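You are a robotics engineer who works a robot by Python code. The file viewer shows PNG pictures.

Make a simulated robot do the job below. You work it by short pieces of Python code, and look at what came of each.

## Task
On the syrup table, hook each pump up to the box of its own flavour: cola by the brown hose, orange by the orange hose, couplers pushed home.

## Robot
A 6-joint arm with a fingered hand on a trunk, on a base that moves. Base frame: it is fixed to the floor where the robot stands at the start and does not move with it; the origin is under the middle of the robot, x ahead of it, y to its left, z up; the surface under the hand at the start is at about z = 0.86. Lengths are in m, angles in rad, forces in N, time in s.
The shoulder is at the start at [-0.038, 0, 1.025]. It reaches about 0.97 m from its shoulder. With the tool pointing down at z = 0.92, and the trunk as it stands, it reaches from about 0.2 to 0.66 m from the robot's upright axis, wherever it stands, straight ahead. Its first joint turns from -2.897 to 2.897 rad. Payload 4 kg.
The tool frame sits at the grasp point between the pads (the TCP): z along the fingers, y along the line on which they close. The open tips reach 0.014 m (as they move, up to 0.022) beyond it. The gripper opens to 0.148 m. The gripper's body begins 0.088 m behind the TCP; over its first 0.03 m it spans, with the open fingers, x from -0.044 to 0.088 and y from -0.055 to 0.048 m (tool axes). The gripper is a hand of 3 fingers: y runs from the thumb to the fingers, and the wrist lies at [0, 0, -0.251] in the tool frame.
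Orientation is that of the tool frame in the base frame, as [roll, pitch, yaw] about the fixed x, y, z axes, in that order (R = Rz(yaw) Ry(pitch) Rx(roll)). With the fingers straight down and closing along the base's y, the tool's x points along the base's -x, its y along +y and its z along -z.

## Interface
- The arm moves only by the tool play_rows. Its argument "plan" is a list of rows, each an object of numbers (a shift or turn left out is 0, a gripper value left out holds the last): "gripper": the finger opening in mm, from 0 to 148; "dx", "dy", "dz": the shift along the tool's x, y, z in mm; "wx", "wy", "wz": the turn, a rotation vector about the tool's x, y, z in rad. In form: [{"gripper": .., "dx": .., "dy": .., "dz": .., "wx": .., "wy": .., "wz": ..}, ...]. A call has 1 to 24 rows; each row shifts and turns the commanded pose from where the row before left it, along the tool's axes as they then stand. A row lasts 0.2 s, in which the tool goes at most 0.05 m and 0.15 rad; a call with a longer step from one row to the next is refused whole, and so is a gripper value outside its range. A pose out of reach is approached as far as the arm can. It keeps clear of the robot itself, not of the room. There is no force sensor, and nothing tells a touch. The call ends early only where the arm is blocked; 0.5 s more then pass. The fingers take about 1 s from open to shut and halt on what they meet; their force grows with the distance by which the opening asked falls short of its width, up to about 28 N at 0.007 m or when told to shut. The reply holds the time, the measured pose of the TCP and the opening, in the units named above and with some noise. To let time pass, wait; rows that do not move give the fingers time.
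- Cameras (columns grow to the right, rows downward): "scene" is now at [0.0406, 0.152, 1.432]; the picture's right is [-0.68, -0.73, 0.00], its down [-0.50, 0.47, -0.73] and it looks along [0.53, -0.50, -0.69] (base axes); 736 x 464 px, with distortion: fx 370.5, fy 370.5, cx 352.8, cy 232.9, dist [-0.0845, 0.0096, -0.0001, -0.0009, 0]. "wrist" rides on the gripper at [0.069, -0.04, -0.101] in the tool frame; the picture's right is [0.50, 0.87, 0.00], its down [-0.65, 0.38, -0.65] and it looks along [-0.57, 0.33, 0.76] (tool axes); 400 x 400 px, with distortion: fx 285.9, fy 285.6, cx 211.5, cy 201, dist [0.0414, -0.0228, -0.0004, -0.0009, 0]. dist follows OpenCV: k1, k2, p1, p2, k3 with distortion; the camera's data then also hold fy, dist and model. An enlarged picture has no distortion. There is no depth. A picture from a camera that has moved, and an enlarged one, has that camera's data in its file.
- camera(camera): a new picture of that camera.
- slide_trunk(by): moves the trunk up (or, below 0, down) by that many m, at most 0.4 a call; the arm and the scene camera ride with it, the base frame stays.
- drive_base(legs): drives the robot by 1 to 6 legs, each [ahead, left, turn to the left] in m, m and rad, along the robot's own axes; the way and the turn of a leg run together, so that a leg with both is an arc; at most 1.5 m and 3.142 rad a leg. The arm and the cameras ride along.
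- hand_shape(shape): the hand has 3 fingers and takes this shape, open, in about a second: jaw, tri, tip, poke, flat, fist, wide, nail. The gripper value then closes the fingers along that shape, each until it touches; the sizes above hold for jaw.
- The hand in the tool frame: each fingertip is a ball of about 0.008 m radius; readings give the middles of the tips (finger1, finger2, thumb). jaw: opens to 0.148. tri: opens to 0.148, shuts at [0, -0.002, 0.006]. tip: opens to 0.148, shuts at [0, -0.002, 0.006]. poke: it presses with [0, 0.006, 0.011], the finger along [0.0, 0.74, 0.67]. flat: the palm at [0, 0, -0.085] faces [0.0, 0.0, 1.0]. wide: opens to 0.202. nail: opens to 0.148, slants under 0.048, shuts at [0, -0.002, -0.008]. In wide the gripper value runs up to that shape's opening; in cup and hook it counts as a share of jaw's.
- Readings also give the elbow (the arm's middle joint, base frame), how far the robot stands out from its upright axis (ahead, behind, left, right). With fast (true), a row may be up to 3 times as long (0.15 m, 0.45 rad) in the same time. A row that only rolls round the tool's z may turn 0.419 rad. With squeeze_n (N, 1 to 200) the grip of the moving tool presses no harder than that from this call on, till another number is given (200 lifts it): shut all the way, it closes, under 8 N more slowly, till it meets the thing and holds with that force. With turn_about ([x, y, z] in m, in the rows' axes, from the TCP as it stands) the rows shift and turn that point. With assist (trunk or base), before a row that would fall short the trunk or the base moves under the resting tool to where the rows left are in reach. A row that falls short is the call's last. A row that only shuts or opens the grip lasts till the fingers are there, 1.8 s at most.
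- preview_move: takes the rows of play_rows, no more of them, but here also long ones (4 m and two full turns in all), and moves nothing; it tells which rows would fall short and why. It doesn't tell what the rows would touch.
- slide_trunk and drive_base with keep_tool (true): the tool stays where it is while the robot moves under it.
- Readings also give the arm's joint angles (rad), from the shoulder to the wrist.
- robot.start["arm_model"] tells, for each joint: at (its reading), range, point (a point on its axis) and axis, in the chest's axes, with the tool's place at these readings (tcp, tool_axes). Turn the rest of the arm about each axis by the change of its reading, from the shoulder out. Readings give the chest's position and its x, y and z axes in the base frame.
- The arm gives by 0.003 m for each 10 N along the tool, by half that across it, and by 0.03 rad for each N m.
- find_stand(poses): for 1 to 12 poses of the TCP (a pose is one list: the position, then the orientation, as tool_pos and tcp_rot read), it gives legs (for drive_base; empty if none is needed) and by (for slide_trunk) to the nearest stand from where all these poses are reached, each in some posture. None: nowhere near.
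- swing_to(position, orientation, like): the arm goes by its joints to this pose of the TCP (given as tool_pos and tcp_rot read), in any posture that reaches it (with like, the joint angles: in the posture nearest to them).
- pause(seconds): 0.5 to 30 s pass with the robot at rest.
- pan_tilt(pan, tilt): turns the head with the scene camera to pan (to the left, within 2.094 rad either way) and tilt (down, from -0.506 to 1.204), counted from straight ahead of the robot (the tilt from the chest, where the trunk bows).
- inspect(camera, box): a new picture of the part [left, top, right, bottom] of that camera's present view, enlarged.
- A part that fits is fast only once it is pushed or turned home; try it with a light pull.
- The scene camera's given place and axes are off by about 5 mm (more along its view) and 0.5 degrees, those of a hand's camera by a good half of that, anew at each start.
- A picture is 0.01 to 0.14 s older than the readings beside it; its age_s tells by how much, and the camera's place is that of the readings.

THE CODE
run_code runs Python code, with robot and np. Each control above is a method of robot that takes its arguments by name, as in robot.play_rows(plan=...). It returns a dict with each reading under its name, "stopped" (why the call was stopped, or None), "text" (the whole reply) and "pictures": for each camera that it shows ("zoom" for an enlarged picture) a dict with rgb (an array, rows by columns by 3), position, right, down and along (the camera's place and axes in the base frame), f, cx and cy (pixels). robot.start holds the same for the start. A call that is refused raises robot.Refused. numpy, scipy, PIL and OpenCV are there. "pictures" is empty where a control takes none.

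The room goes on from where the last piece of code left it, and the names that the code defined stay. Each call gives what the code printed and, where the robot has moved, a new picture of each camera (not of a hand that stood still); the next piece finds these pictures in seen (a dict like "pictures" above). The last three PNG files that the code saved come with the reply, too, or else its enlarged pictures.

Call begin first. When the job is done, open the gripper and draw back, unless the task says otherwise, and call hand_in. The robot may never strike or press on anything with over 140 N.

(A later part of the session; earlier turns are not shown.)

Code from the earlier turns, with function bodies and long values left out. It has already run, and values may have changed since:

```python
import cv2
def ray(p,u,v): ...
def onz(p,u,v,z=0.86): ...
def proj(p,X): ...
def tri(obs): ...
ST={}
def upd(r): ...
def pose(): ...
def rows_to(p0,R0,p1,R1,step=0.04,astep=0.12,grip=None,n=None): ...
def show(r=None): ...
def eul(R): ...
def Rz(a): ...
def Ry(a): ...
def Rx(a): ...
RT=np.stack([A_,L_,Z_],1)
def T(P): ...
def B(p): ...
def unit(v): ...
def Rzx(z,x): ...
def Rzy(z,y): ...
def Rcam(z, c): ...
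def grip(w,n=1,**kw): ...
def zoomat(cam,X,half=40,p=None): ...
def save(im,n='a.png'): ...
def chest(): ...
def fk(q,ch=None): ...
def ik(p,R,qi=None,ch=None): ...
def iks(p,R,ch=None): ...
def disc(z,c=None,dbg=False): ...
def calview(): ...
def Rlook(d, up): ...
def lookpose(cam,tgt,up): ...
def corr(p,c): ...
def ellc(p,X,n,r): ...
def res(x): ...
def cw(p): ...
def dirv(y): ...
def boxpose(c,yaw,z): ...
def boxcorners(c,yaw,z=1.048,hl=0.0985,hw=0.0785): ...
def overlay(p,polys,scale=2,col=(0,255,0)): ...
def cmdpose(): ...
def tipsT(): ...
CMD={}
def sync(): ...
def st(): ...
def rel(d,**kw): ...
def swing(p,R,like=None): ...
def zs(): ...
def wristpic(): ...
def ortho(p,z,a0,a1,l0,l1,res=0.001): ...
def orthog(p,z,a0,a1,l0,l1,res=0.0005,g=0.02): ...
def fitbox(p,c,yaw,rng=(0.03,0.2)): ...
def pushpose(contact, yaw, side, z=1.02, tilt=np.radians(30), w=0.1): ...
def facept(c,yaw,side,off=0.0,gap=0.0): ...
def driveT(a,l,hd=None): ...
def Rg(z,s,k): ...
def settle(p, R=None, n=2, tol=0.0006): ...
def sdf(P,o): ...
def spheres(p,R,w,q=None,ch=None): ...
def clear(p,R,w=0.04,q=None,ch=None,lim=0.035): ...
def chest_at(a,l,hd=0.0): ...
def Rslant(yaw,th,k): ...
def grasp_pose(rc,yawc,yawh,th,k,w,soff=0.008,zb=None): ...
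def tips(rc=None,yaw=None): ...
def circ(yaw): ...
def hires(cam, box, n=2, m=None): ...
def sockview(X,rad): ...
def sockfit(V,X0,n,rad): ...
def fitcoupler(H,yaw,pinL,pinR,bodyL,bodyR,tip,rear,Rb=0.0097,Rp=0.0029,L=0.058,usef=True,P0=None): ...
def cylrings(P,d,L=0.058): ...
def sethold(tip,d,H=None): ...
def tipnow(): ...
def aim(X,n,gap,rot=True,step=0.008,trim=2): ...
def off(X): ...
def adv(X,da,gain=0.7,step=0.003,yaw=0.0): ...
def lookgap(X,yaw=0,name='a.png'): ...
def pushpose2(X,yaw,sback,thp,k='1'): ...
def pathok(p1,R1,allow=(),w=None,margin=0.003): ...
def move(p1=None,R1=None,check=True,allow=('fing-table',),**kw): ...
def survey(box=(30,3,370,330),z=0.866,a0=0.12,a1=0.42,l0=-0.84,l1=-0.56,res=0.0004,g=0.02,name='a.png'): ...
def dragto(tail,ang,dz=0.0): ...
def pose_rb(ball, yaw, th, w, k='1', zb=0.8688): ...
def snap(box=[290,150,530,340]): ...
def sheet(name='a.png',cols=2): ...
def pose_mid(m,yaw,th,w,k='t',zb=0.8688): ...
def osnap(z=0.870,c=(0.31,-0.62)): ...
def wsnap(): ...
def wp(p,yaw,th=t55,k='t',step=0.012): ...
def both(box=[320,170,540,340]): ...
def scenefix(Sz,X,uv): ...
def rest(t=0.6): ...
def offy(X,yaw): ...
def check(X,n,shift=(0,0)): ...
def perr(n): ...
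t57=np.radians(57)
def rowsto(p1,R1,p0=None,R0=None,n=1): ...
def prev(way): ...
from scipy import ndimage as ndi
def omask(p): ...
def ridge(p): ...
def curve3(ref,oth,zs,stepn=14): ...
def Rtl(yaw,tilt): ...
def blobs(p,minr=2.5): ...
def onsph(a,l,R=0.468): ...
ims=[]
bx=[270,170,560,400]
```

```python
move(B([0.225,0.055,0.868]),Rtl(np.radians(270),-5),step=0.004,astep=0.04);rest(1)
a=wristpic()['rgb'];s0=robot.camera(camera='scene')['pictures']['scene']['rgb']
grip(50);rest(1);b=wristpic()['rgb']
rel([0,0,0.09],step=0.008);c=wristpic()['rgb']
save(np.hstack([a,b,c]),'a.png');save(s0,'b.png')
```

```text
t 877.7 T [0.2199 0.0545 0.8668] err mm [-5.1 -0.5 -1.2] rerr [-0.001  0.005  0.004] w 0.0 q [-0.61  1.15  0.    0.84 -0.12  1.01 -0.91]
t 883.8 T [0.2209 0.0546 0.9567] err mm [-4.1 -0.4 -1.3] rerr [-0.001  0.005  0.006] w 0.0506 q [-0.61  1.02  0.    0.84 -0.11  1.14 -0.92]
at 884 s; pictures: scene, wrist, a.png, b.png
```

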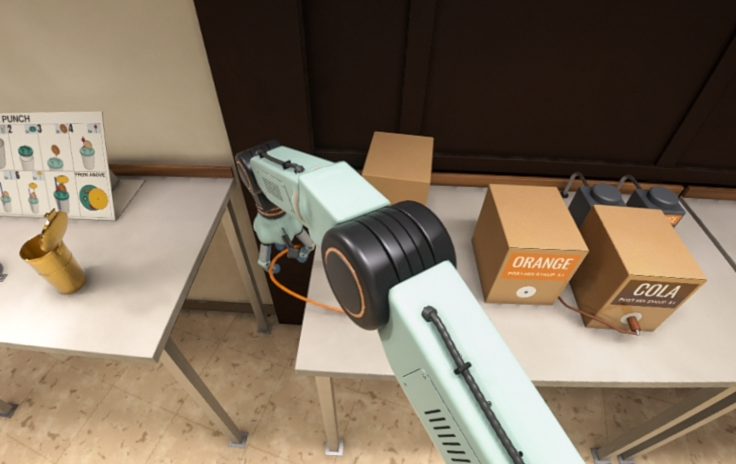

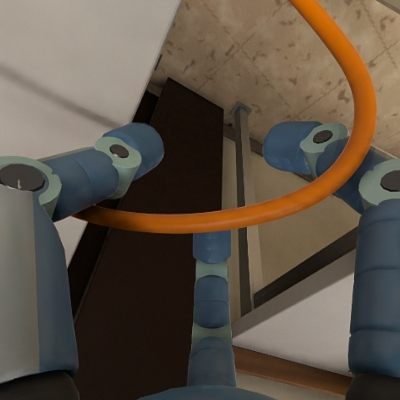

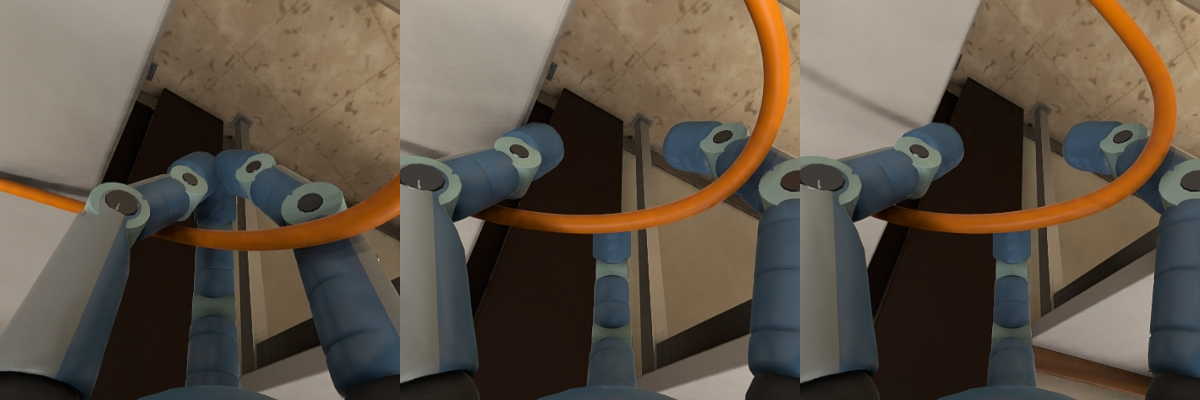

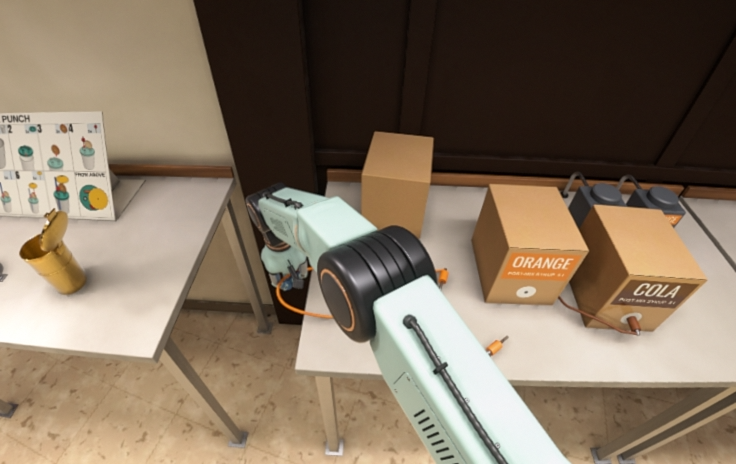

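```python
rel([0,0,-0.075],step=0.008)
grip(90);grip(135);rest(1);a=wristpic()['rgb'];print(np.round(tipsT(),3))
rel([0,0.01,0.04],step=0.006);b=wristpic()['rgb']
rel([0,0,0.07],step=0.008);c=wristpic()['rgb']
save(np.hstack([a,b,c]),'a.png')
```

```text
t 886.1 T [0.2205 0.0526 0.8806] err mm [-4.5 -2.4 -2.4] rerr [-0.001  0.005  0.004] w 0.0499 q [-0.61  1.13  0.    0.85 -0.12  1.02 -0.91]
[[ 0.156  0.09   0.87 ]
 [ 0.286  0.09   0.881]
 [ 0.221 -0.022  0.875]]
t 890.9 T [0.2215 0.0635 0.9205] err mm [-3.5 -1.5 -2.5] rerr [-0.001  0.005  0.006] w 0.1352 q [-0.62  1.09  0.    0.8  -0.11  1.11 -0.91]
t 893.2 T [0.2205 0.0636 0.9918] err mm [-4.5 -1.4 -1.2] rerr [-0.001  0.005  0.006] w 0.1352 q [-0.62  1.02  0.    0.75 -0.11  1.24 -0.92]
at 893 s; pictures: scene, wrist, a.png
```

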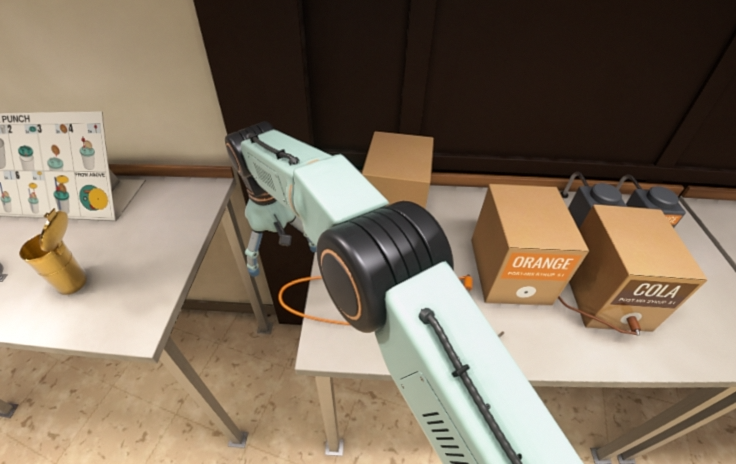

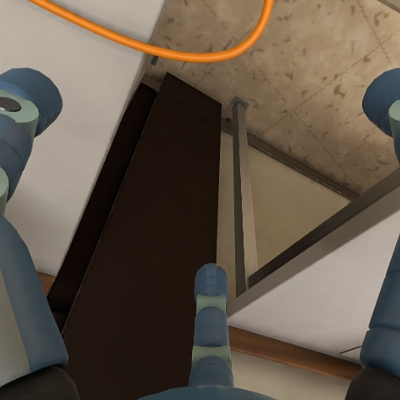

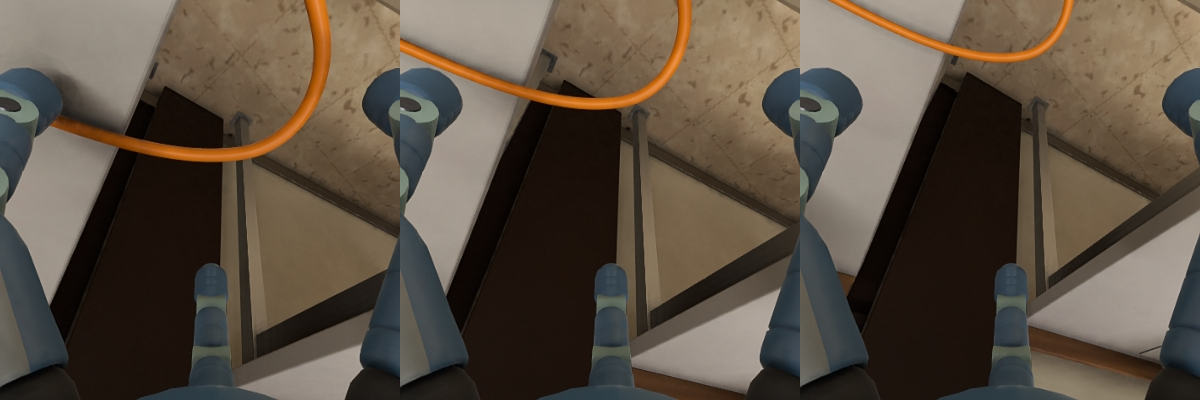

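```python
rel([-0.03,-0.03,0.12],step=0.02)
for up in ([1,1,0],[1,0,0],[0,1,0],[1,-1,0]):
    pp,RR=lookpose([0.10,-0.36,1.25],[0.15,-0.33,0.86],up);q,e=ik(pp,RR);print(up,np.round(q,2),round(e,3),clear(pp,RR,0.135,q))
move(B([0.10,-0.40,1.16]),Rtl(np.radians(130),-8),step=0.03,astep=0.1)
upd(robot.pan_tilt(pan=-0.1,tilt=0.85))
w=survey((3,3,397,397),z=0.869,a0=-0.05,a1=0.42,l0=-0.60,l1=-0.0,res=0.0006,g=0.05)
```

```text
t 895.1 T [0.1923 0.0341 1.1129] err mm [-2.7 -0.9 -0.1] rerr [0.001 0.005 0.006] w 0.1352 q [-0.62  0.77  0.    0.88 -0.1   1.35 -0.93]
[1, 1, 0] [ 0.39  0.11  0.    2.21  1.31  0.82 -0.09] 0.0 []
[1, 0, 0] [ 0.1  -0.08  0.    2.38 -1.19 -0.15 -3.  ] 0.014 []
[0, 1, 0] [ 0.4   0.36  0.    1.79  0.84  1.3  -0.32] 0.0 []
[1, -1, 0] [-0.26  0.04  0.    2.24 -1.24  0.63 -2.09] 0.0 []
t 901.0 T [ 0.0973 -0.4015  1.1592] err mm [-2.7 -1.5 -0.8] rerr [0.005 0.008 0.002] w 0.1352 q [0.16 0.08 0.   1.84 0.05 1.   0.7 ]
at 902 s; pictures: scene, wrist, a.png
```

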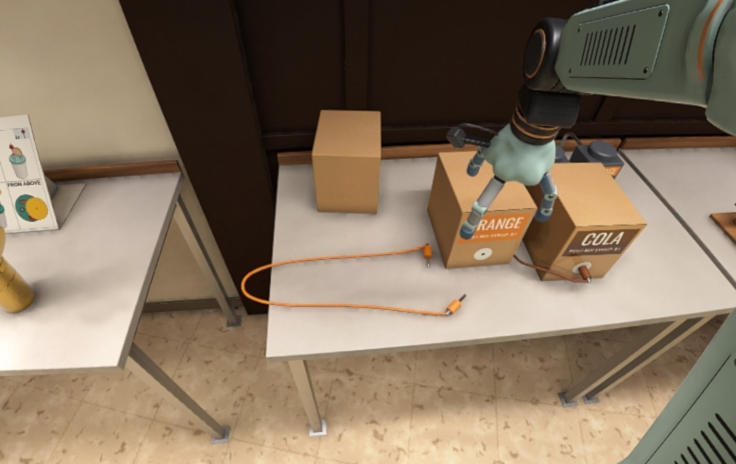

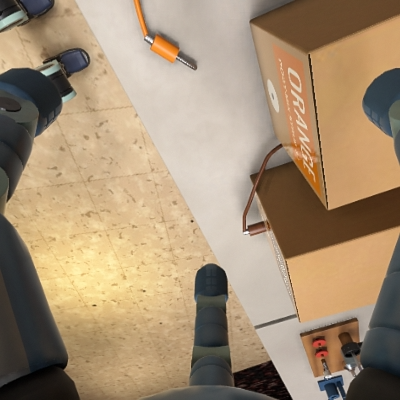

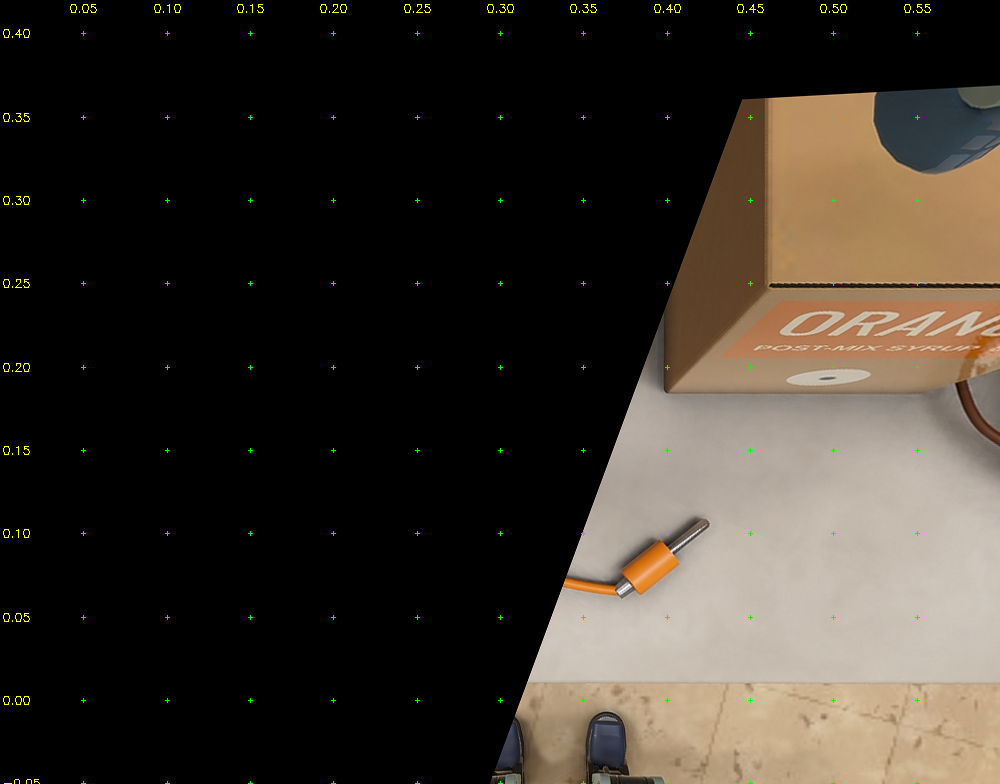

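```python
z=cw(hires('wrist',[130,10,220,100],2));save(orthog(z,0.870,0.03,0.15,-0.46,-0.34,0.00015,0.01),'a.png')
rcB=np.array([0.069,-0.380]);yB=np.radians(-49);XR=B([0.1847,-0.4793,0.911])
for k in '1t':
  for ba,bl in [(-0.35,-0.34),(-0.43,-0.30),(-0.45,-0.40),(-0.38,-0.72)]:
    ch=chest_at(ba,bl);print(k,'base',ba,bl)
    for nm,(pp,RR) in dict(grasp=grasp_pose(rcB,yB,yB,t57,k,0.032,0.010),pre=(B([0.11,-0.479,0.918]),Rslant(0,t57,k)),push=pushpose2(XR,0,0.06,np.radians(70),k)).items():
        print('   ',nm,[(np.round(q,2).tolist(),clear(pp,RR,0.034,q,ch,0.015)) for q in iks(pp,RR,ch)])
```

```text
1 base -0.35 -0.34
    grasp [([-0.34, 0.8, 0.0, 2.35, -1.99, 1.06, -2.01], ['fing-table 0']), ([-0.34, 0.8, 0.0, 2.35, 1.15, -1.06, 1.13], ['fing-table 0'])]
    pre [([0.48, 0.69, 0.0, 2.46, -0.48, -1.09, 1.04], []), ([0.48, 0.69, 0.0, 2.46, 2.67, 1.09, -2.1], [])]
    push [([0.5, 0.88, 0.0, 2.43, -0.48, -1.46, 0.97], []), ([0.5, 0.88, 0.0, 2.43, 2.66, 1.46, -2.17], [])]
1 base -0.43 -0.3
    grasp [([-0.18, 0.81, 0.0, 2.15, -2.05, 0.97, -2.2], ['fing-table 0']), ([-0.18, 0.81, 0.0, 2.15, 1.09, -0.97, 0.95], ['fing-table 0'])]
    pre [([0.47, 0.72, 0.0, 2.19, -0.55, -0.89, 1.18], []), ([0.47, 0.72, 0.0, 2.19, 2.59, 0.89, -1.96], [])]
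    push [([0.49, 0.88, 0.0, 2.17, -0.5, -1.23, 1.09], []), ([0.49, 0.88, 0.0, 2.17, 2.64, 1.23, -2.05], [])]
1 base -0.45 -0.4
    grasp [([-0.39, 0.85, 0.0, 1.99, -1.76, 0.97, -2.35], ['fing-table 0']), ([-0.39, 0.85, 0.0, 1.99, 1.38, -0.97, 0.79], ['fing-table 0'])]
    pre [([0.21, 0.71, 0.0, 2.24, -0.24, -0.89, 1.1], [])]
    push [([0.22, 0.86, 0.0, 2.22, -0.22, -1.26, 1.06], [])]
1 base -0.38 -0.72
    grasp [([-0.96, 1.1, 0.0, 1.37, -1.09, 1.29, -2.71], ['fing-table 0']), ([-0.96, 1.1, 0.0, 1.37, 2.05, -1.3, 0.44], ['fing-table 0'])]
    pre [([-0.68, 0.73, 0.0, 2.21, -2.38, 0.93, -2.25], []), ([-0.68, 0.73, 0.0, 2.21, 0.76, -0.94, 0.89], [])]
    push [([-0.7, 0.88, 0.0, 2.19, -2.43, 1.26, -2.14], []), ([-0.7, 0.88, 0.0, 2.19, 0.71, -1.26, 1.0], [])]
t base -0.35 -0.34
    grasp [([-0.34, 0.8, 0.0, 2.35, -1.99, 1.06, 0.09], ['fing-table 0'])]
    pre [([0.48, 0.69, 0.0, 2.46, 2.67, 1.09, -0.0], [])]
    push [([0.49, 0.88, 0.0, 2.43, 2.66, 1.46, -0.08], [])]
t base -0.43 -0.3
    grasp [([-0.18, 0.81, 0.0, 2.15, -2.05, 0.97, -0.1], ['fing-table 0'])]
    pre [([0.48, 0.72, 0.0, 2.19, -0.55, -0.88, -3.0], []), ([0.47, 0.72, 0.0, 2.19, 2.59, 0.89, 0.13], [])]
    push [([0.49, 0.88, 0.0, 2.17, 2.64, 1.23, 0.05], [])]
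t base -0.45 -0.4
    grasp [([-0.39, 0.85, 0.0, 1.99, -1.76, 0.97, -0.26], ['fing-table 0']), ([-0.39, 0.85, 0.0, 1.99, 1.38, -0.97, 2.89], ['fing-table 0'])]
    pre []
    push []
t base -0.38 -0.72
    grasp [([-0.96, 1.1, 0.0, 1.37, -1.09, 1.29, -0.61], ['fing-table 0']), ([-0.96, 1.1, 0.0, 1.37, 2.05, -1.3, 2.53], ['fing-table 0'])]
    pre [([-0.68, 0.73, 0.0, 2.21, -2.38, 0.93, -0.16], []), ([-0.68, 0.73, 0.0, 2.21, 0.76, -0.93, 2.99], [])]
    push [([-0.7, 0.88, 0.0, 2.19, -2.43, 1.26, -0.05], [])]
at 902 s; pictures: a.png
```

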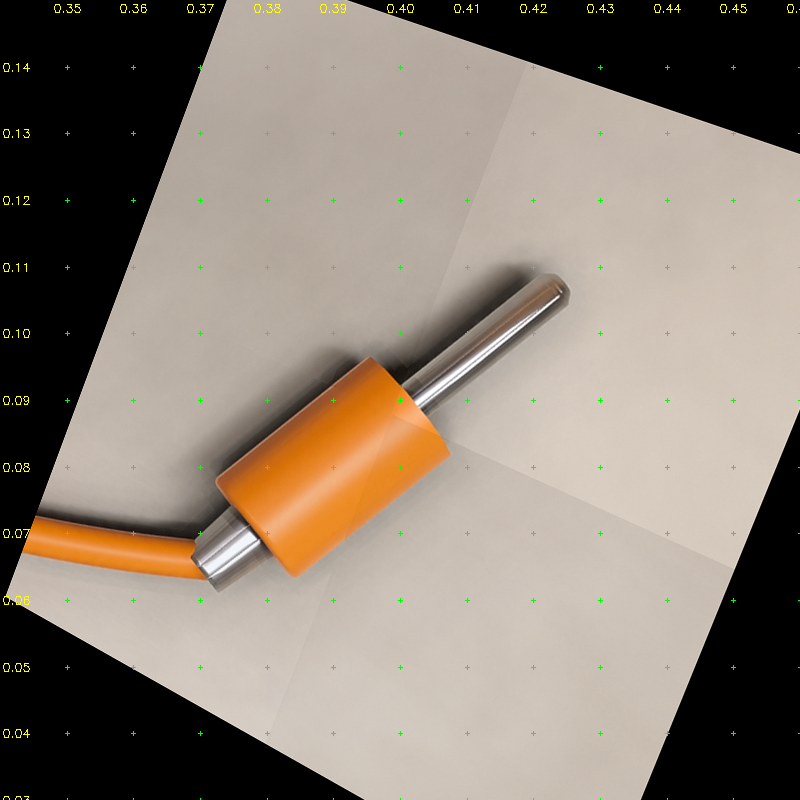

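```python
rcB=np.array([0.0708,-0.378]);yB=np.radians(-51.7)
move(B([0.10,-0.40,1.24]),step=0.03,grip=32)
driveT(-0.43,-0.30)
p1=B([0.08,-0.42,1.2]);R1=Rslant(0,t57,'1')
qs=iks(p1,R1);print(np.round(qs,2))
ql=[q for q in qs if q[5]<0][0]
swing(p1,R1,ql)
```

```text
t 903.2 T [ 0.0976 -0.4014  1.2393] err mm [-2.4 -1.4 -0.7] rerr [0.002 0.007 0.004] w 0.0861 q [0.16 0.04 0.   1.66 0.04 1.23 0.7 ]
None [-0.4286 -0.2989  0.    ] 0.008000000000000007
[[ 0.4  -0.06  0.    2.25 -1.3  -0.36  2.14]
 [ 0.4  -0.06  0.    2.25  1.84  0.36 -1.  ]]
t 907.2 T [ 0.0798 -0.4202  1.2004] err mm [-0.2 -0.2  0.4] rerr [-0.    -0.002 -0.002] w 0.0313 q [ 0.39 -0.07  0.    2.26 -1.29 -0.35  2.13]
at 907 s; pictures: scene, wrist
```

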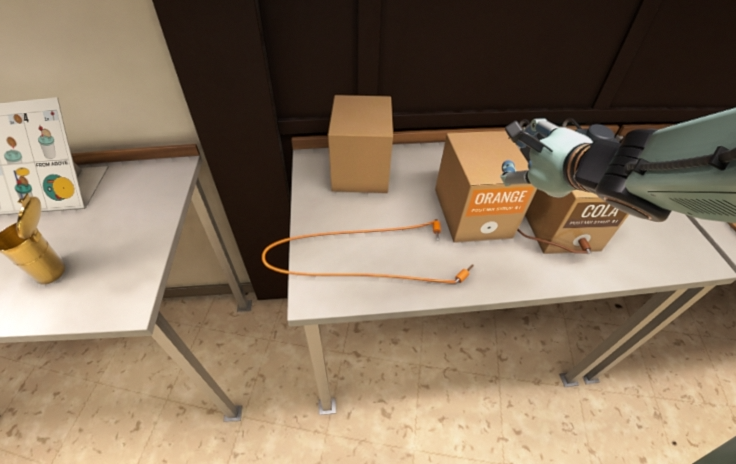

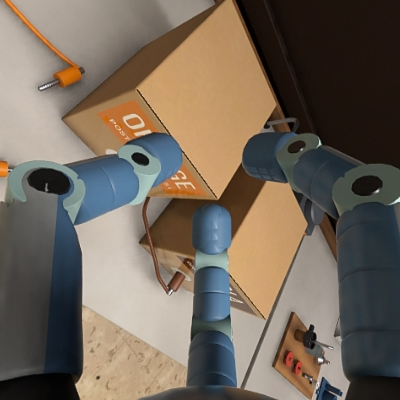

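```python
nR=RT@dirv(0.0);V=[]
move(B([0.09,-0.47,1.0]),R1,step=0.03)
for P in ([0.11,-0.479,0.93],[0.11,-0.505,0.93],[0.12,-0.46,0.95],[0.135,-0.479,0.918]):
    move(B(P),R1,step=0.015,quiet=True);v=sockview(XR,0.0215)
    if v is not None:V.append(v)
XR=sockfit(V,XR,nR,0.0215)
sz=zoomat('scene',XR,38);b=disc(sz);print(b[1] if b else None,proj(sz,XR)[0])
save(sz['rgb'],'a.png')
```

```text
t 909.1 T [ 0.0904 -0.4699  1.001 ] err mm [0.4 0.1 1. ] rerr [-0.    -0.002 -0.002] w 0.0313 q [ 0.49  0.47  0.    2.31 -0.63 -0.78  1.29]
no disc
no disc
socket [ 0.1822 -0.4772  0.9102] res mrad [-0.1  0.1  0.1 -0.1] dia [np.float64(41.5), np.float64(43.9)]
None [360.6069 234.0353]
at 914 s; pictures: scene, wrist, a.png
```

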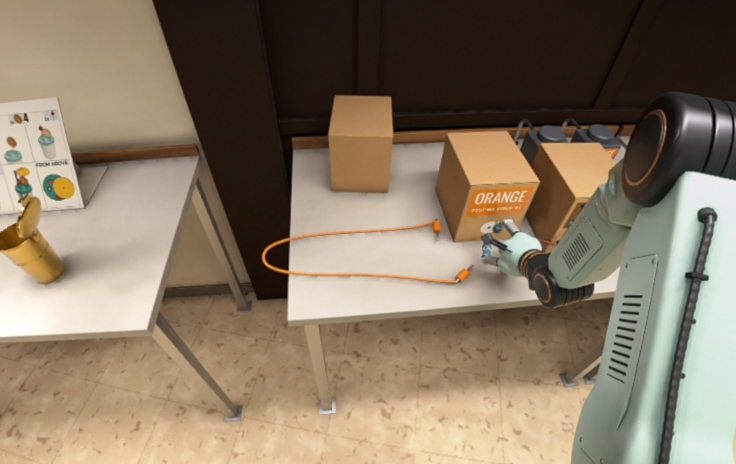

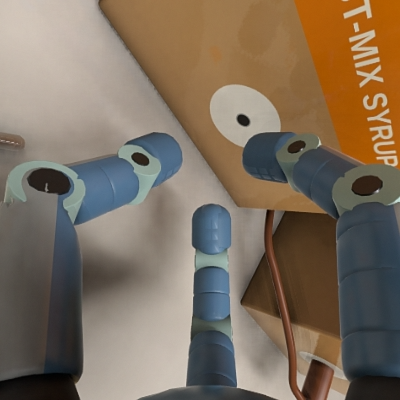

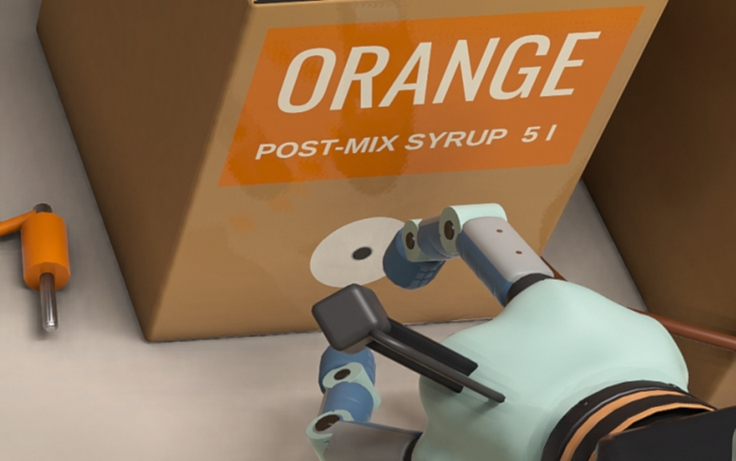

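```python
def holeview(X,half=33):
    z=cw(zoomat('wrist',X,half));u,v=proj(z,X)[0];g=cv2.GaussianBlur(z['rgb'].astype(np.float32).max(2),(0,0),1.5)
    rpx=z['f']*0.0036/np.dot(X-z['position'],z['along'])
    yy,xx=np.mgrid[:g.shape[0],:g.shape[1]];near=(xx-u)**2+(yy-v)**2<(rpx*2.6)**2
    hi=np.percentile(g[near],85);lo=g[near].min();m=(g<(hi+lo)/2)&near
    lab,n=ndi.label(m);i=np.argmax([(lab==j+1).sum() for j in range(n)])+1;m=ndi.binary_fill_holes(lab==i)
    c=(xx[m].mean(),yy[m].mean());im=z['rgb'].copy();cv2.drawMarker(im,(int(c[0]),int(c[1])),(0,255,0),cv2.MARKER_CROSS,9,1)
    return z,c,im
HV=[]
for P in ([0.135,-0.479,0.918],[0.125,-0.51,0.915],[0.10,-0.46,0.905],[0.13,-0.44,0.97],[0.09,-0.50,0.92]):
    move(B(P),R1,step=0.015,quiet=True);HV.append(holeview(XR))
X,r=tri([(z,*c) for z,c,im in HV]);print(T(X),r)
save(np.hstack([im[::1,::1][60:340,60:340] for z,c,im in HV]),'a.png')
```

```text
[ 0.1856 -0.4786  0.9081] [0.001, 0.0011, 0.0015, 0.0007, 0.001]
at 921 s; pictures: scene, wrist, a.png
```

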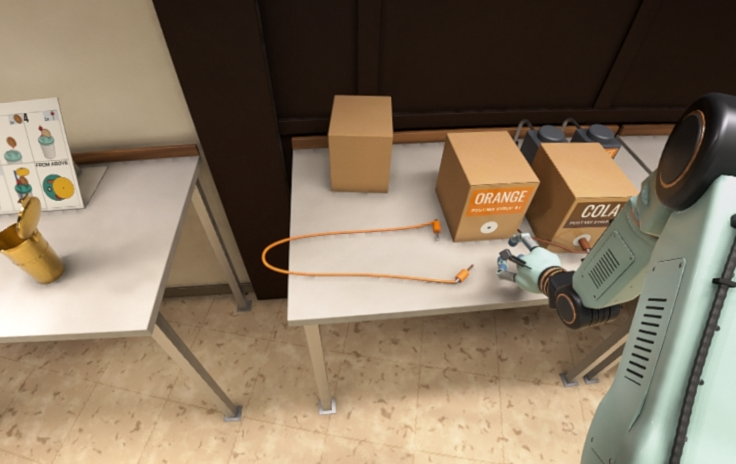

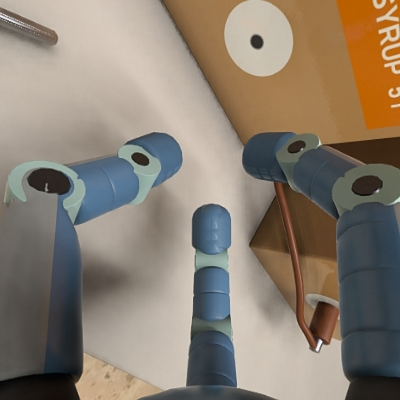

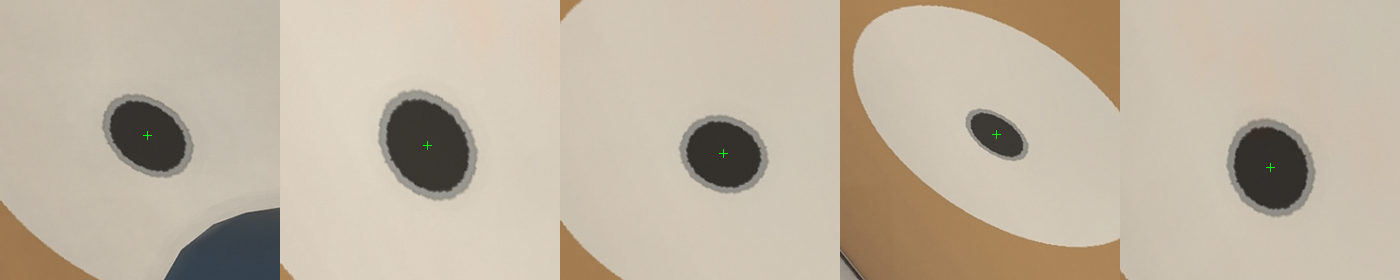

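```python
X,r=tri([(z,*c) for z,c,im in HV]+[(p,*uv) for p,uv,e in V]);print(T(X),r);XR=X
sz=zoomat('scene',XR,38);b=disc(sz);print(b[1] if b else None,proj(sz,XR)[0]);SH=np.array(b[1][0])-proj(sz,XR)[0];print(SH)
pg,Rgr=grasp_pose(rcB,yB,yB,t57,'1',0.033,0.011)
move(B([0.08,-0.47,0.97]),R1,step=0.02)
move(pg+np.array([0,0,0.06]),Rgr,step=0.02,astep=0.08)
move(pg+np.array([0,0,0.022])-RT@dirv(yB)*0.02,Rgr,step=0.01)
z=cw(hires('wrist',[60,30,260,230],2));save(orthog(z,0.870,0.03,0.15,-0.46,-0.34,0.00015,0.01),'a.png')
```

```text
[ 0.1849 -0.4777  0.9091] [0.0009, 0.001, 0.0014, 0.0007, 0.0017, 0.0009, 0.0015]
((364.1446533203125, 251.60008239746094), (61.939151763916016, 107.69410705566406), 69.12123107910156) [362.0045 231.0138]
[ 2.1401 20.5862]
t 921.7 T [ 0.0801 -0.4704  0.9711] err mm [ 0.1 -0.4  1.1] rerr [ 0.    -0.001 -0.004] w 0.0313 q [ 0.5   0.55  0.    2.32 -0.59 -0.85  1.22]
t 924.4 T [ 0.0791 -0.3872  0.943 ] err mm [ 0.5  0.8 -0. ] rerr [0.    0.004 0.   ] w 0.0313 q [-0.18  0.66  0.    2.17  1.25 -0.92  0.78]
t 925.7 T [ 0.0667 -0.3718  0.9048] err mm [ 0.5  0.4 -0.2] rerr [-0.     0.003  0.002] w 0.0313 q [-0.23  0.75  0.    2.17  1.23 -0.96  0.89]
at 926 s; pictures: scene, wrist, a.png
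```

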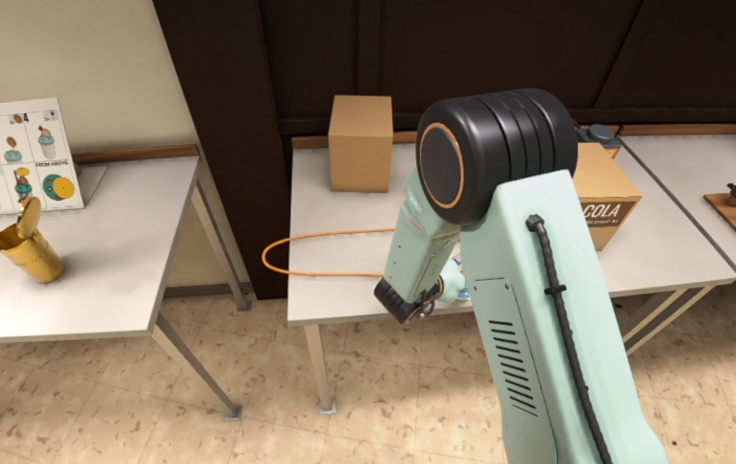

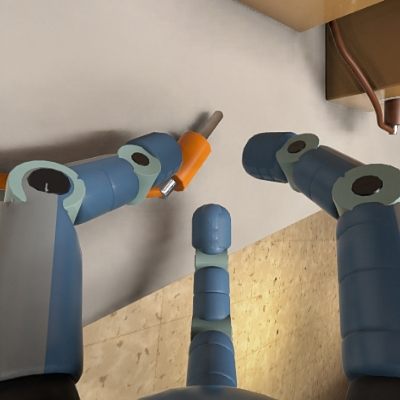

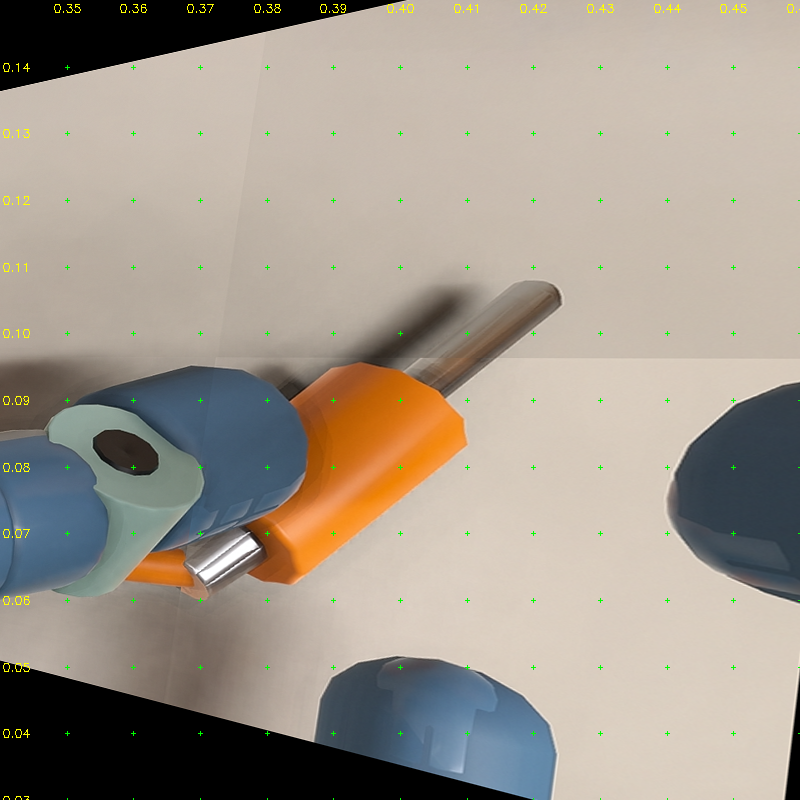

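```python
rcB=np.array([0.0698,-0.378]);yB=np.radians(-51.3)
pg,Rgr=grasp_pose(rcB,yB,yB,t57,'1',0.032,0.011)
move(pg+np.array([0,0,0.016]),Rgr,step=0.008);tips(rcB,yB)
move(pg+np.array([0,0,0.002]),Rgr,step=0.004,check=False);tips(rcB,yB)
for i in range(5):
    rel([0,0,-0.0017],check=False);tips(rcB,yB)
    if pose()[0][2]-CMD['p'][2]>0.0024:break
print(np.round(tipsT(),4))
z=cw(hires('wrist',[110,70,310,270],2));save(z['rgb'],'a.png')
```

```text
t 926.9 T [ 0.078  -0.388   0.8991] err mm [ 0.4 -0.2  0.3] rerr [-0.001  0.003 -0.007] w 0.0313 q [-0.18  0.78  0.    2.14  1.18 -0.95  0.88]
 s,e,h mm [[30.1, -0.1, 45.1], [11.3, -20.7, 13.7], [11.7, 21.0, 14.3]] w 0.0313
t 928.1 T [ 0.0777 -0.3868  0.8853] err mm [0.1 0.9 0.5] rerr [-0.001  0.004 -0.004] w 0.0313 q [-0.18  0.81  0.    2.12  1.17 -0.96  0.9 ]
 s,e,h mm [[29.1, 0.4, 31.2], [10.3, -20.3, -0.1], [10.6, 21.5, 0.5]] w 0.0313
t 928.7 T [ 0.0772 -0.3865  0.8835] err mm [-0.4  1.3  0.4] rerr [ 0.     0.005 -0.003] w 0.0313 q [-0.18  0.82  0.    2.12  1.17 -0.96  0.91]
 s,e,h mm [[28.5, 0.3, 29.4], [9.7, -20.4, -1.9], [9.9, 21.3, -1.3]] w 0.0313
t 929.2 T [ 0.0777 -0.3873  0.8816] err mm [0.1 0.4 0.2] rerr [ 0.002  0.002 -0.004] w 0.0312 q [-0.18  0.82  0.    2.12  1.17 -0.96  0.91]
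 s,e,h mm [[29.5, 0.1, 27.5], [10.7, -20.5, -3.9], [11.0, 21.2, -3.1]] w 0.0312
t 929.6 T [ 0.078  -0.3873  0.8812] err mm [0.4 0.5 1.5] rerr [ 0.001 -0.001 -0.006] w 0.0313 q [-0.18  0.82  0.    2.12  1.16 -0.96  0.92]
 s,e,h mm [[29.6, 0.3, 27.2], [10.8, -20.2, -4.3], [11.6, 20.9, -3.3]] w 0.0313
t 929.9 T [ 0.0787 -0.387   0.8822] err mm [1.1 0.8 4.2] rerr [ 0.001 -0.002 -0.005] w 0.0316 q [-0.18  0.82  0.    2.12  1.16 -0.96  0.92]
 s,e,h mm [[29.7, 1.0, 28.2], [10.4, -18.8, -2.1], [10.4, 21.5, -1.6]] w 0.0316
[[ 0.0892 -0.4006  0.8997]
 [ 0.0617 -0.3978  0.8694]
 [ 0.0931 -0.3726  0.8699]]
at 930 s; pictures: scene, wrist, a.png
```

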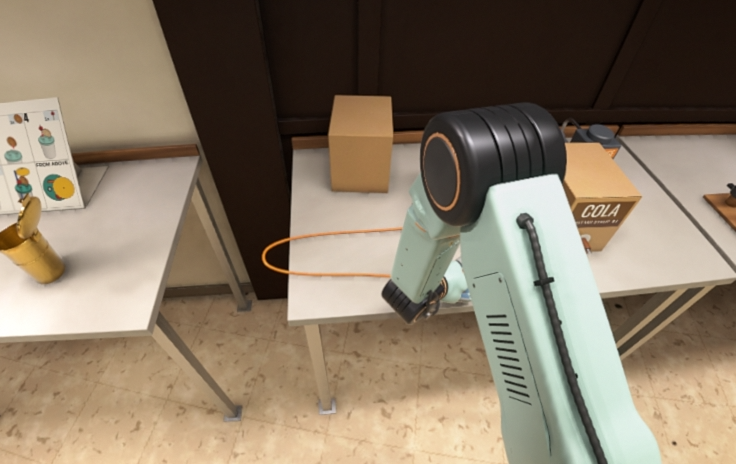

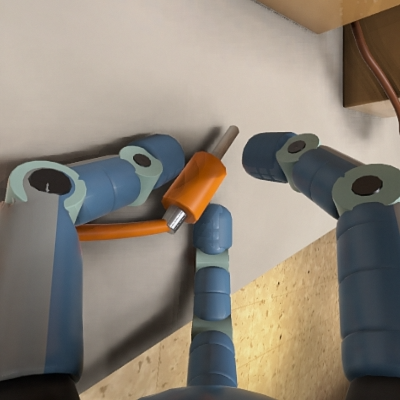

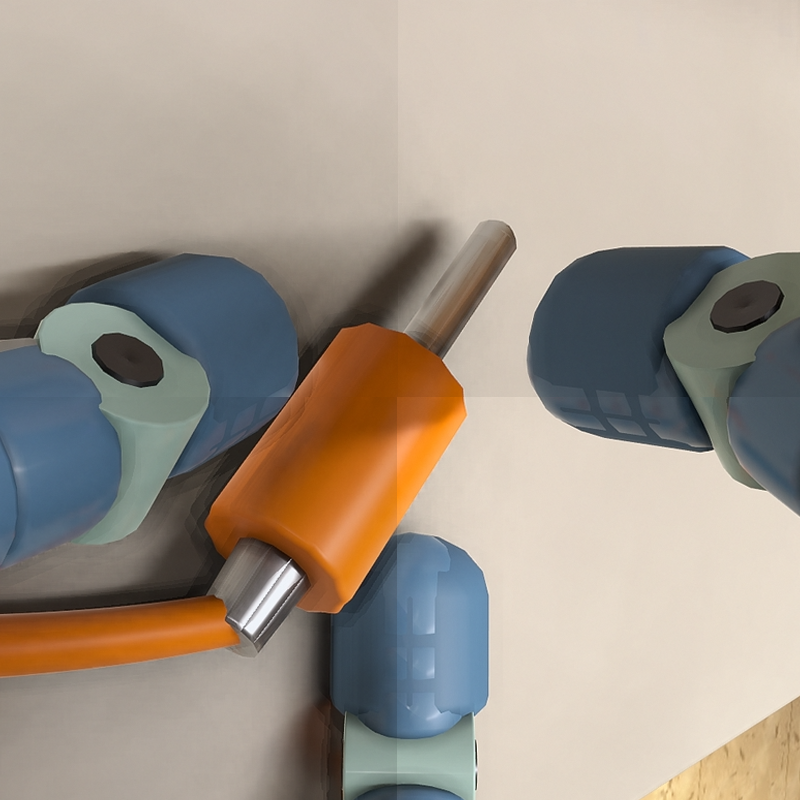

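```python
def radii(): return np.round(np.linalg.norm(np.array(ST['fingertips'])[:,:2],axis=1)*1000,1)
rel([0,0,0.001],check=False)
grip(6,squeeze_n=8);rest(0.8);tips(rcB,yB);circ(yB);print(radii())
a=robot.inspect(camera='wrist',box=[150,105,280,235])['pictures']['zoom']['rgb']
rel([0,0,0.012],step=0.004,check=False);circ(yB);print(radii())
rel([0,0,0.012],step=0.006,check=False);rest(0.5);circ(yB);print(radii())
b=robot.inspect(camera='wrist',box=[150,105,280,235])['pictures']['zoom']['rgb']
rest(5);circ(yB);print(radii())
c=robot.inspect(camera='wrist',box=[150,105,280,235])['pictures']['zoom']['rgb']
save(np.hstack([cv2.resize(i,(520,520)) for i in (a,b,c)]),'a.png')
```

```text
t 930.2 T [ 0.0787 -0.387   0.8822] err mm [1.1 0.8 3.2] rerr [ 0.001 -0.002 -0.005] w 0.0316 q [-0.18  0.82  0.    2.12  1.16 -0.96  0.92]
 s,e,h mm [[21.7, 0.5, 15.1], [13.4, -15.7, -1.6], [12.3, 15.3, -2.2]] w 0.0212
 circle R 15.6, axis z 871.0, tips above axis [15.5 -1.1 -1.8]
[11.3 17.7 16.9]
t 932.9 T [ 0.0776 -0.3875  0.8907] err mm [-0.   0.3 -0.3] rerr [ 0.     0.004 -0.006] w 0.0198 q [-0.18  0.8   0.    2.13  1.18 -0.95  0.89]
 circle R 15.6, axis z 882.4, tips above axis [15.6 -1.4 -3.4]
[11.  17.3 18.4]
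t 933.7 T [ 0.0787 -0.3875  0.9033] err mm [1.1 0.3 0.3] rerr [-0.001  0.004 -0.004] w 0.0195 q [-0.18  0.76  0.    2.14  1.19 -0.94  0.87]
 circle R 15.4, axis z 895.0, tips above axis [15.4 -2.3 -2. ]
[11.  18.  16.9]
 circle R 16.0, axis z 894.4, tips above axis [16.  -1.8 -1.5]
[11.  19.1 16.9]
at 939 s; pictures: scene, wrist, a.png
```

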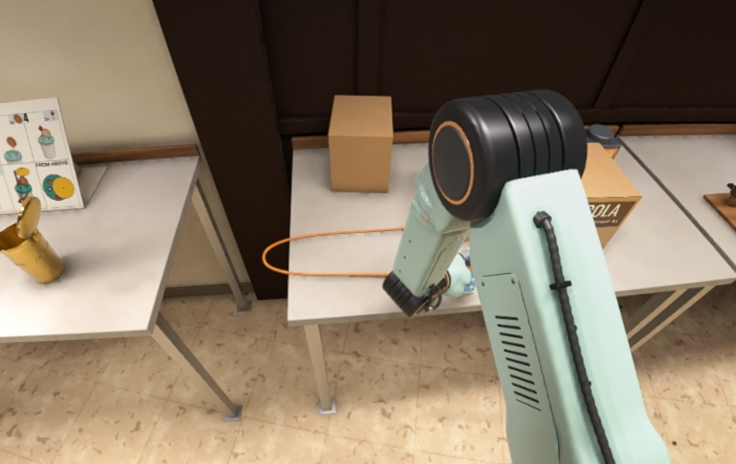

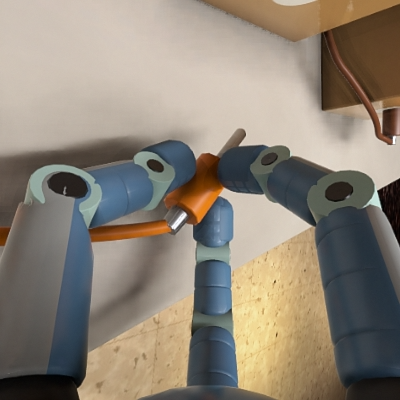

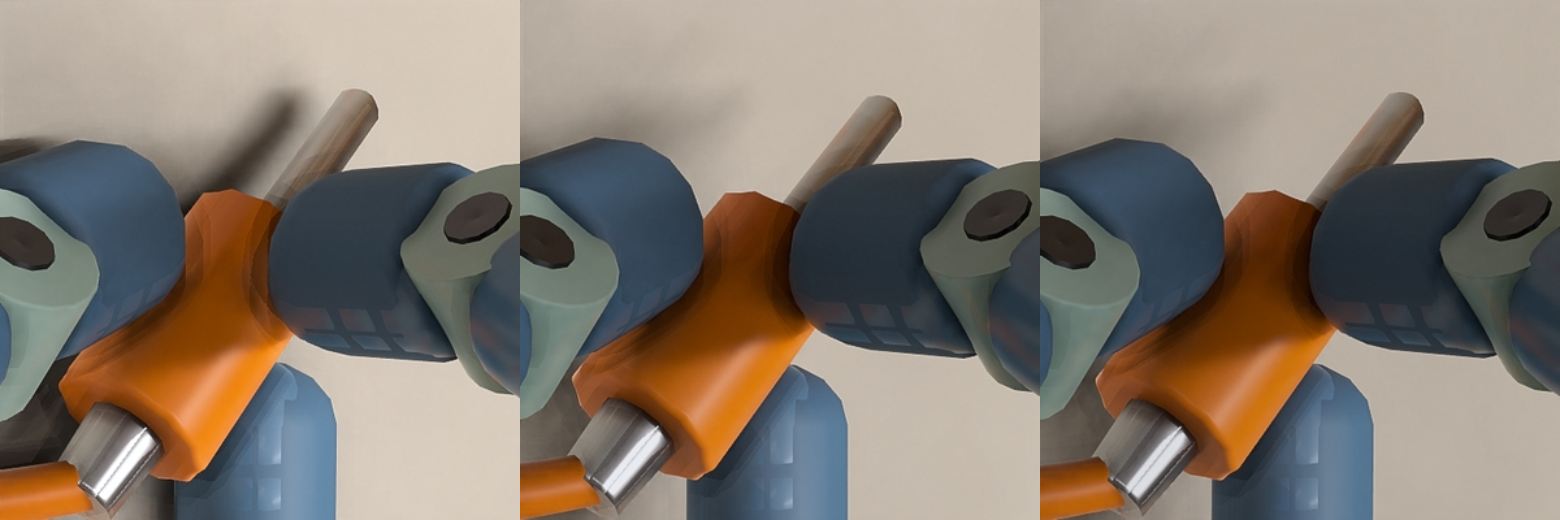

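```python
move(B([0.095,-0.43,0.918]),Rslant(np.radians(-25),t57,'1'),step=0.006,astep=0.04);circ(np.radians(-25))
move(B([0.112,-0.478,0.918]),Rslant(0,t57,'1'),step=0.006,astep=0.04);rest(0.5);circ(0);print(radii())
H=cw(hires('wrist',[150,90,290,240],2));save(H['rgb'],'a.png');print(H['rgb'].shape)
Sz=zoomat('scene',XR,38);save(cv2.resize(Sz['rgb'],None,fx=2,fy=2,interpolation=cv2.INTER_CUBIC),'b.png')
```

```text
t 942.0 T [ 0.0941 -0.4315  0.9178] err mm [-0.9 -1.5 -0.2] rerr [ 0.004  0.    -0.003] w 0.0194 q [ 0.12  0.69  0.    2.31  0.33 -0.94  1.04]
 circle R 16.0, axis z 909.1, tips above axis [16.  -1.9 -1.4]
t 944.6 T [ 0.1115 -0.4781  0.9187] err mm [-0.5 -0.1  0.7] rerr [0.001 0.    0.002] w 0.0192 q [ 0.48  0.72  0.    2.18 -0.55 -0.88  1.19]
 circle R 15.9, axis z 910.2, tips above axis [15.9 -1.6 -1.5]
[11.  18.6 16.9]
(800, 800, 3)
at 945 s; pictures: scene, wrist, a.png, b.png
```

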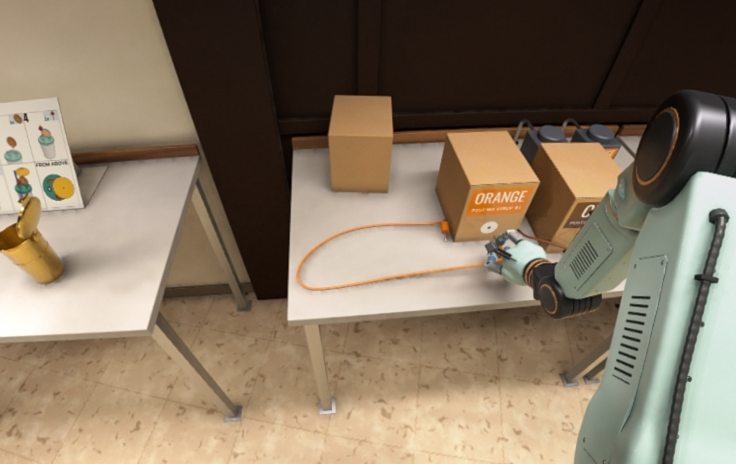

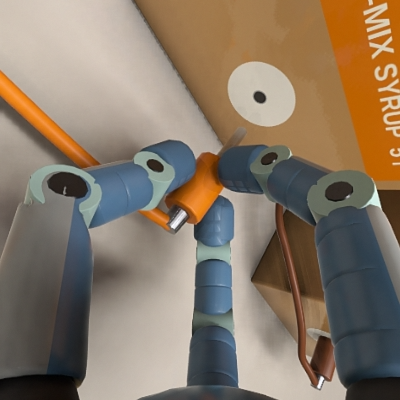

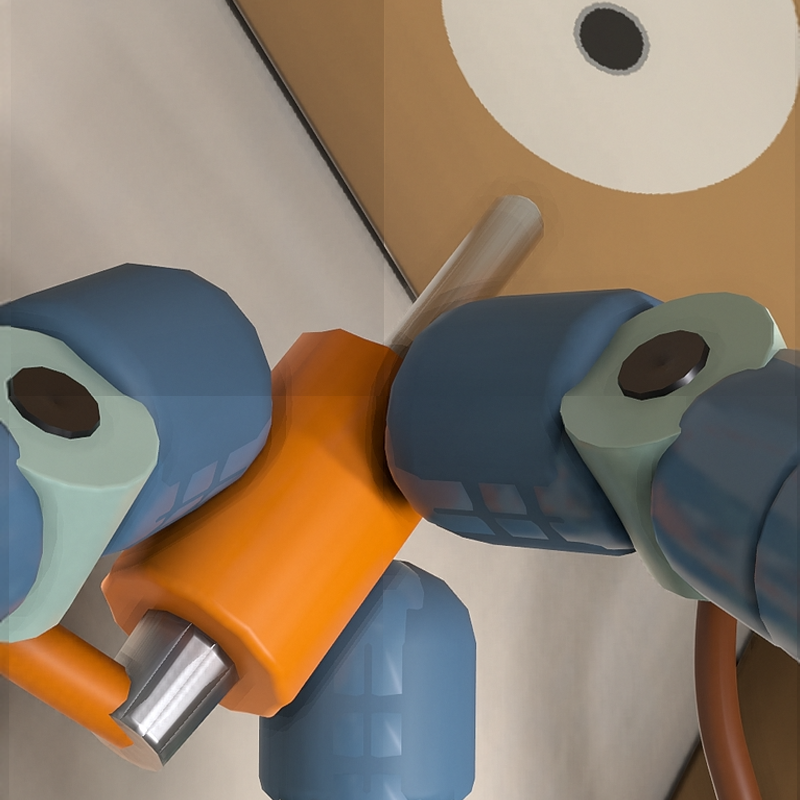

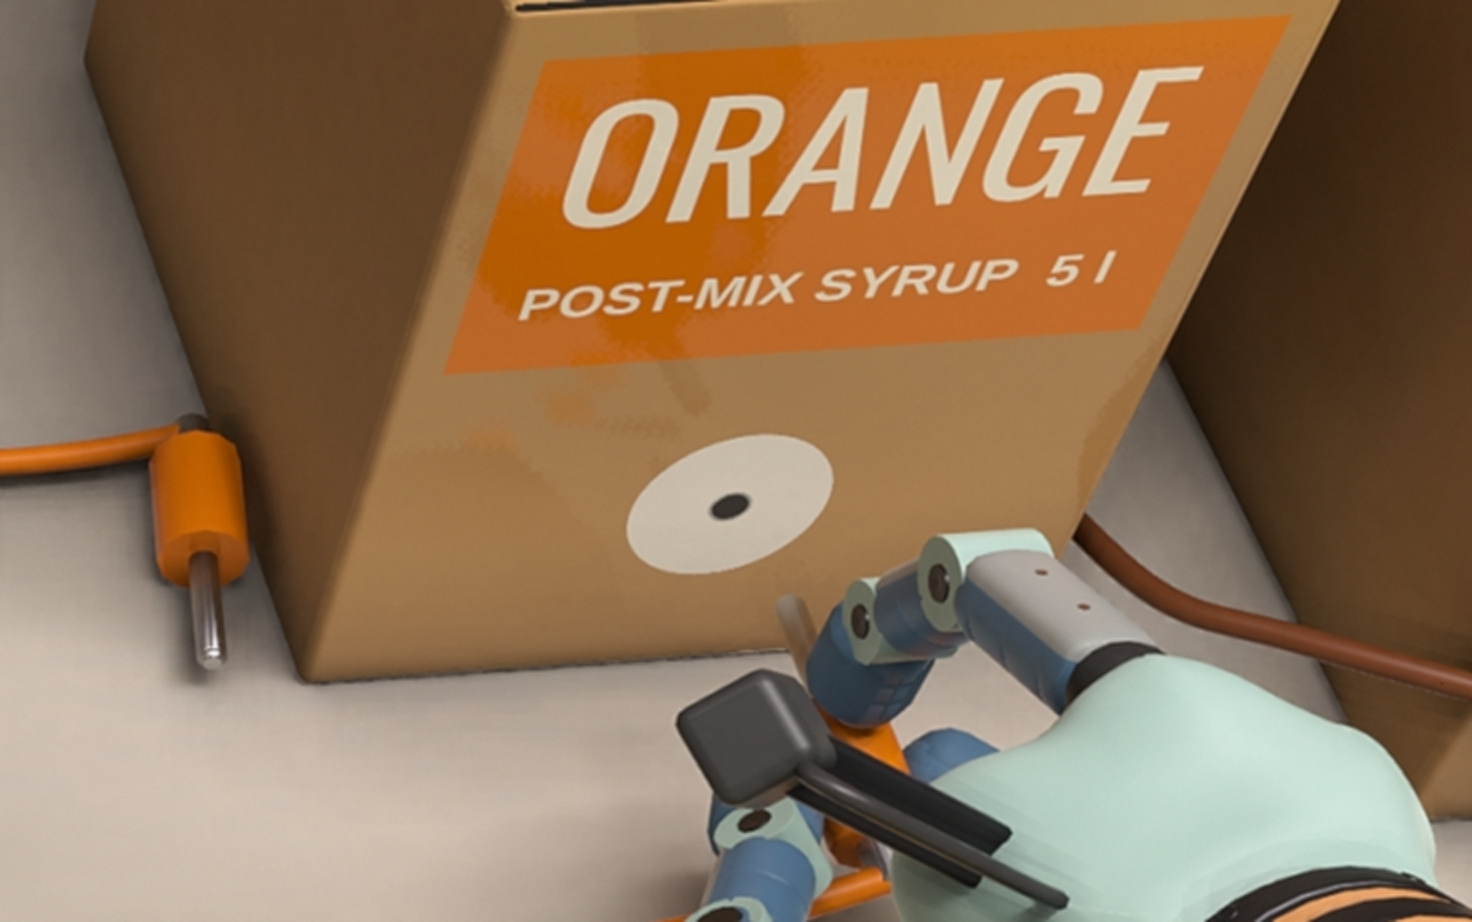

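```python
P,d=fitcoupler(H,0.0,[(497,201),(400,320)],[(542,234),(504,290)],[(299,336),(276,372),(118,560)],[(418,522),(294,697)],(518,218),(192,648))
Sf=scenefix(Sz,XR,(364.5,252.5))
Xt,r=tri([(H,518,218),(Sf,394.5,302.5)]);print('tri tip',T(Xt),r)
print('hole in wrist',proj(H,XR)[0])
Xh,r=tri([(H,611,38),(Sf,364.5,252.5)]);print('tri hole',T(Xh),r)
```

```text
rear [ 0.0997 -0.4782  0.9069] tip [ 0.1575 -0.4787  0.9111] yaw,pitch [-0.009   0.0739] radii [ 2.936   9.4029 16.3177] res [-1.6  1.9 -1.6  1.3  0.4 -1.   0.2 -0.1 -0.   0.2  0.3 -0.1 -0.  -0.2
  0.1  2.1  0.5 -2.2  0.2 -0.7  0.8]
scene shift px [ 2.4242 21.2621]
tri tip [ 0.1552 -0.4784  0.9119] [0.0005, 0.0005]
hole in wrist [611.6023  45.9363]
tri hole [ 0.1838 -0.4766  0.9103] [0.0004, 0.0004]
at 945 s; pictures: none, as the robot has not moved
```

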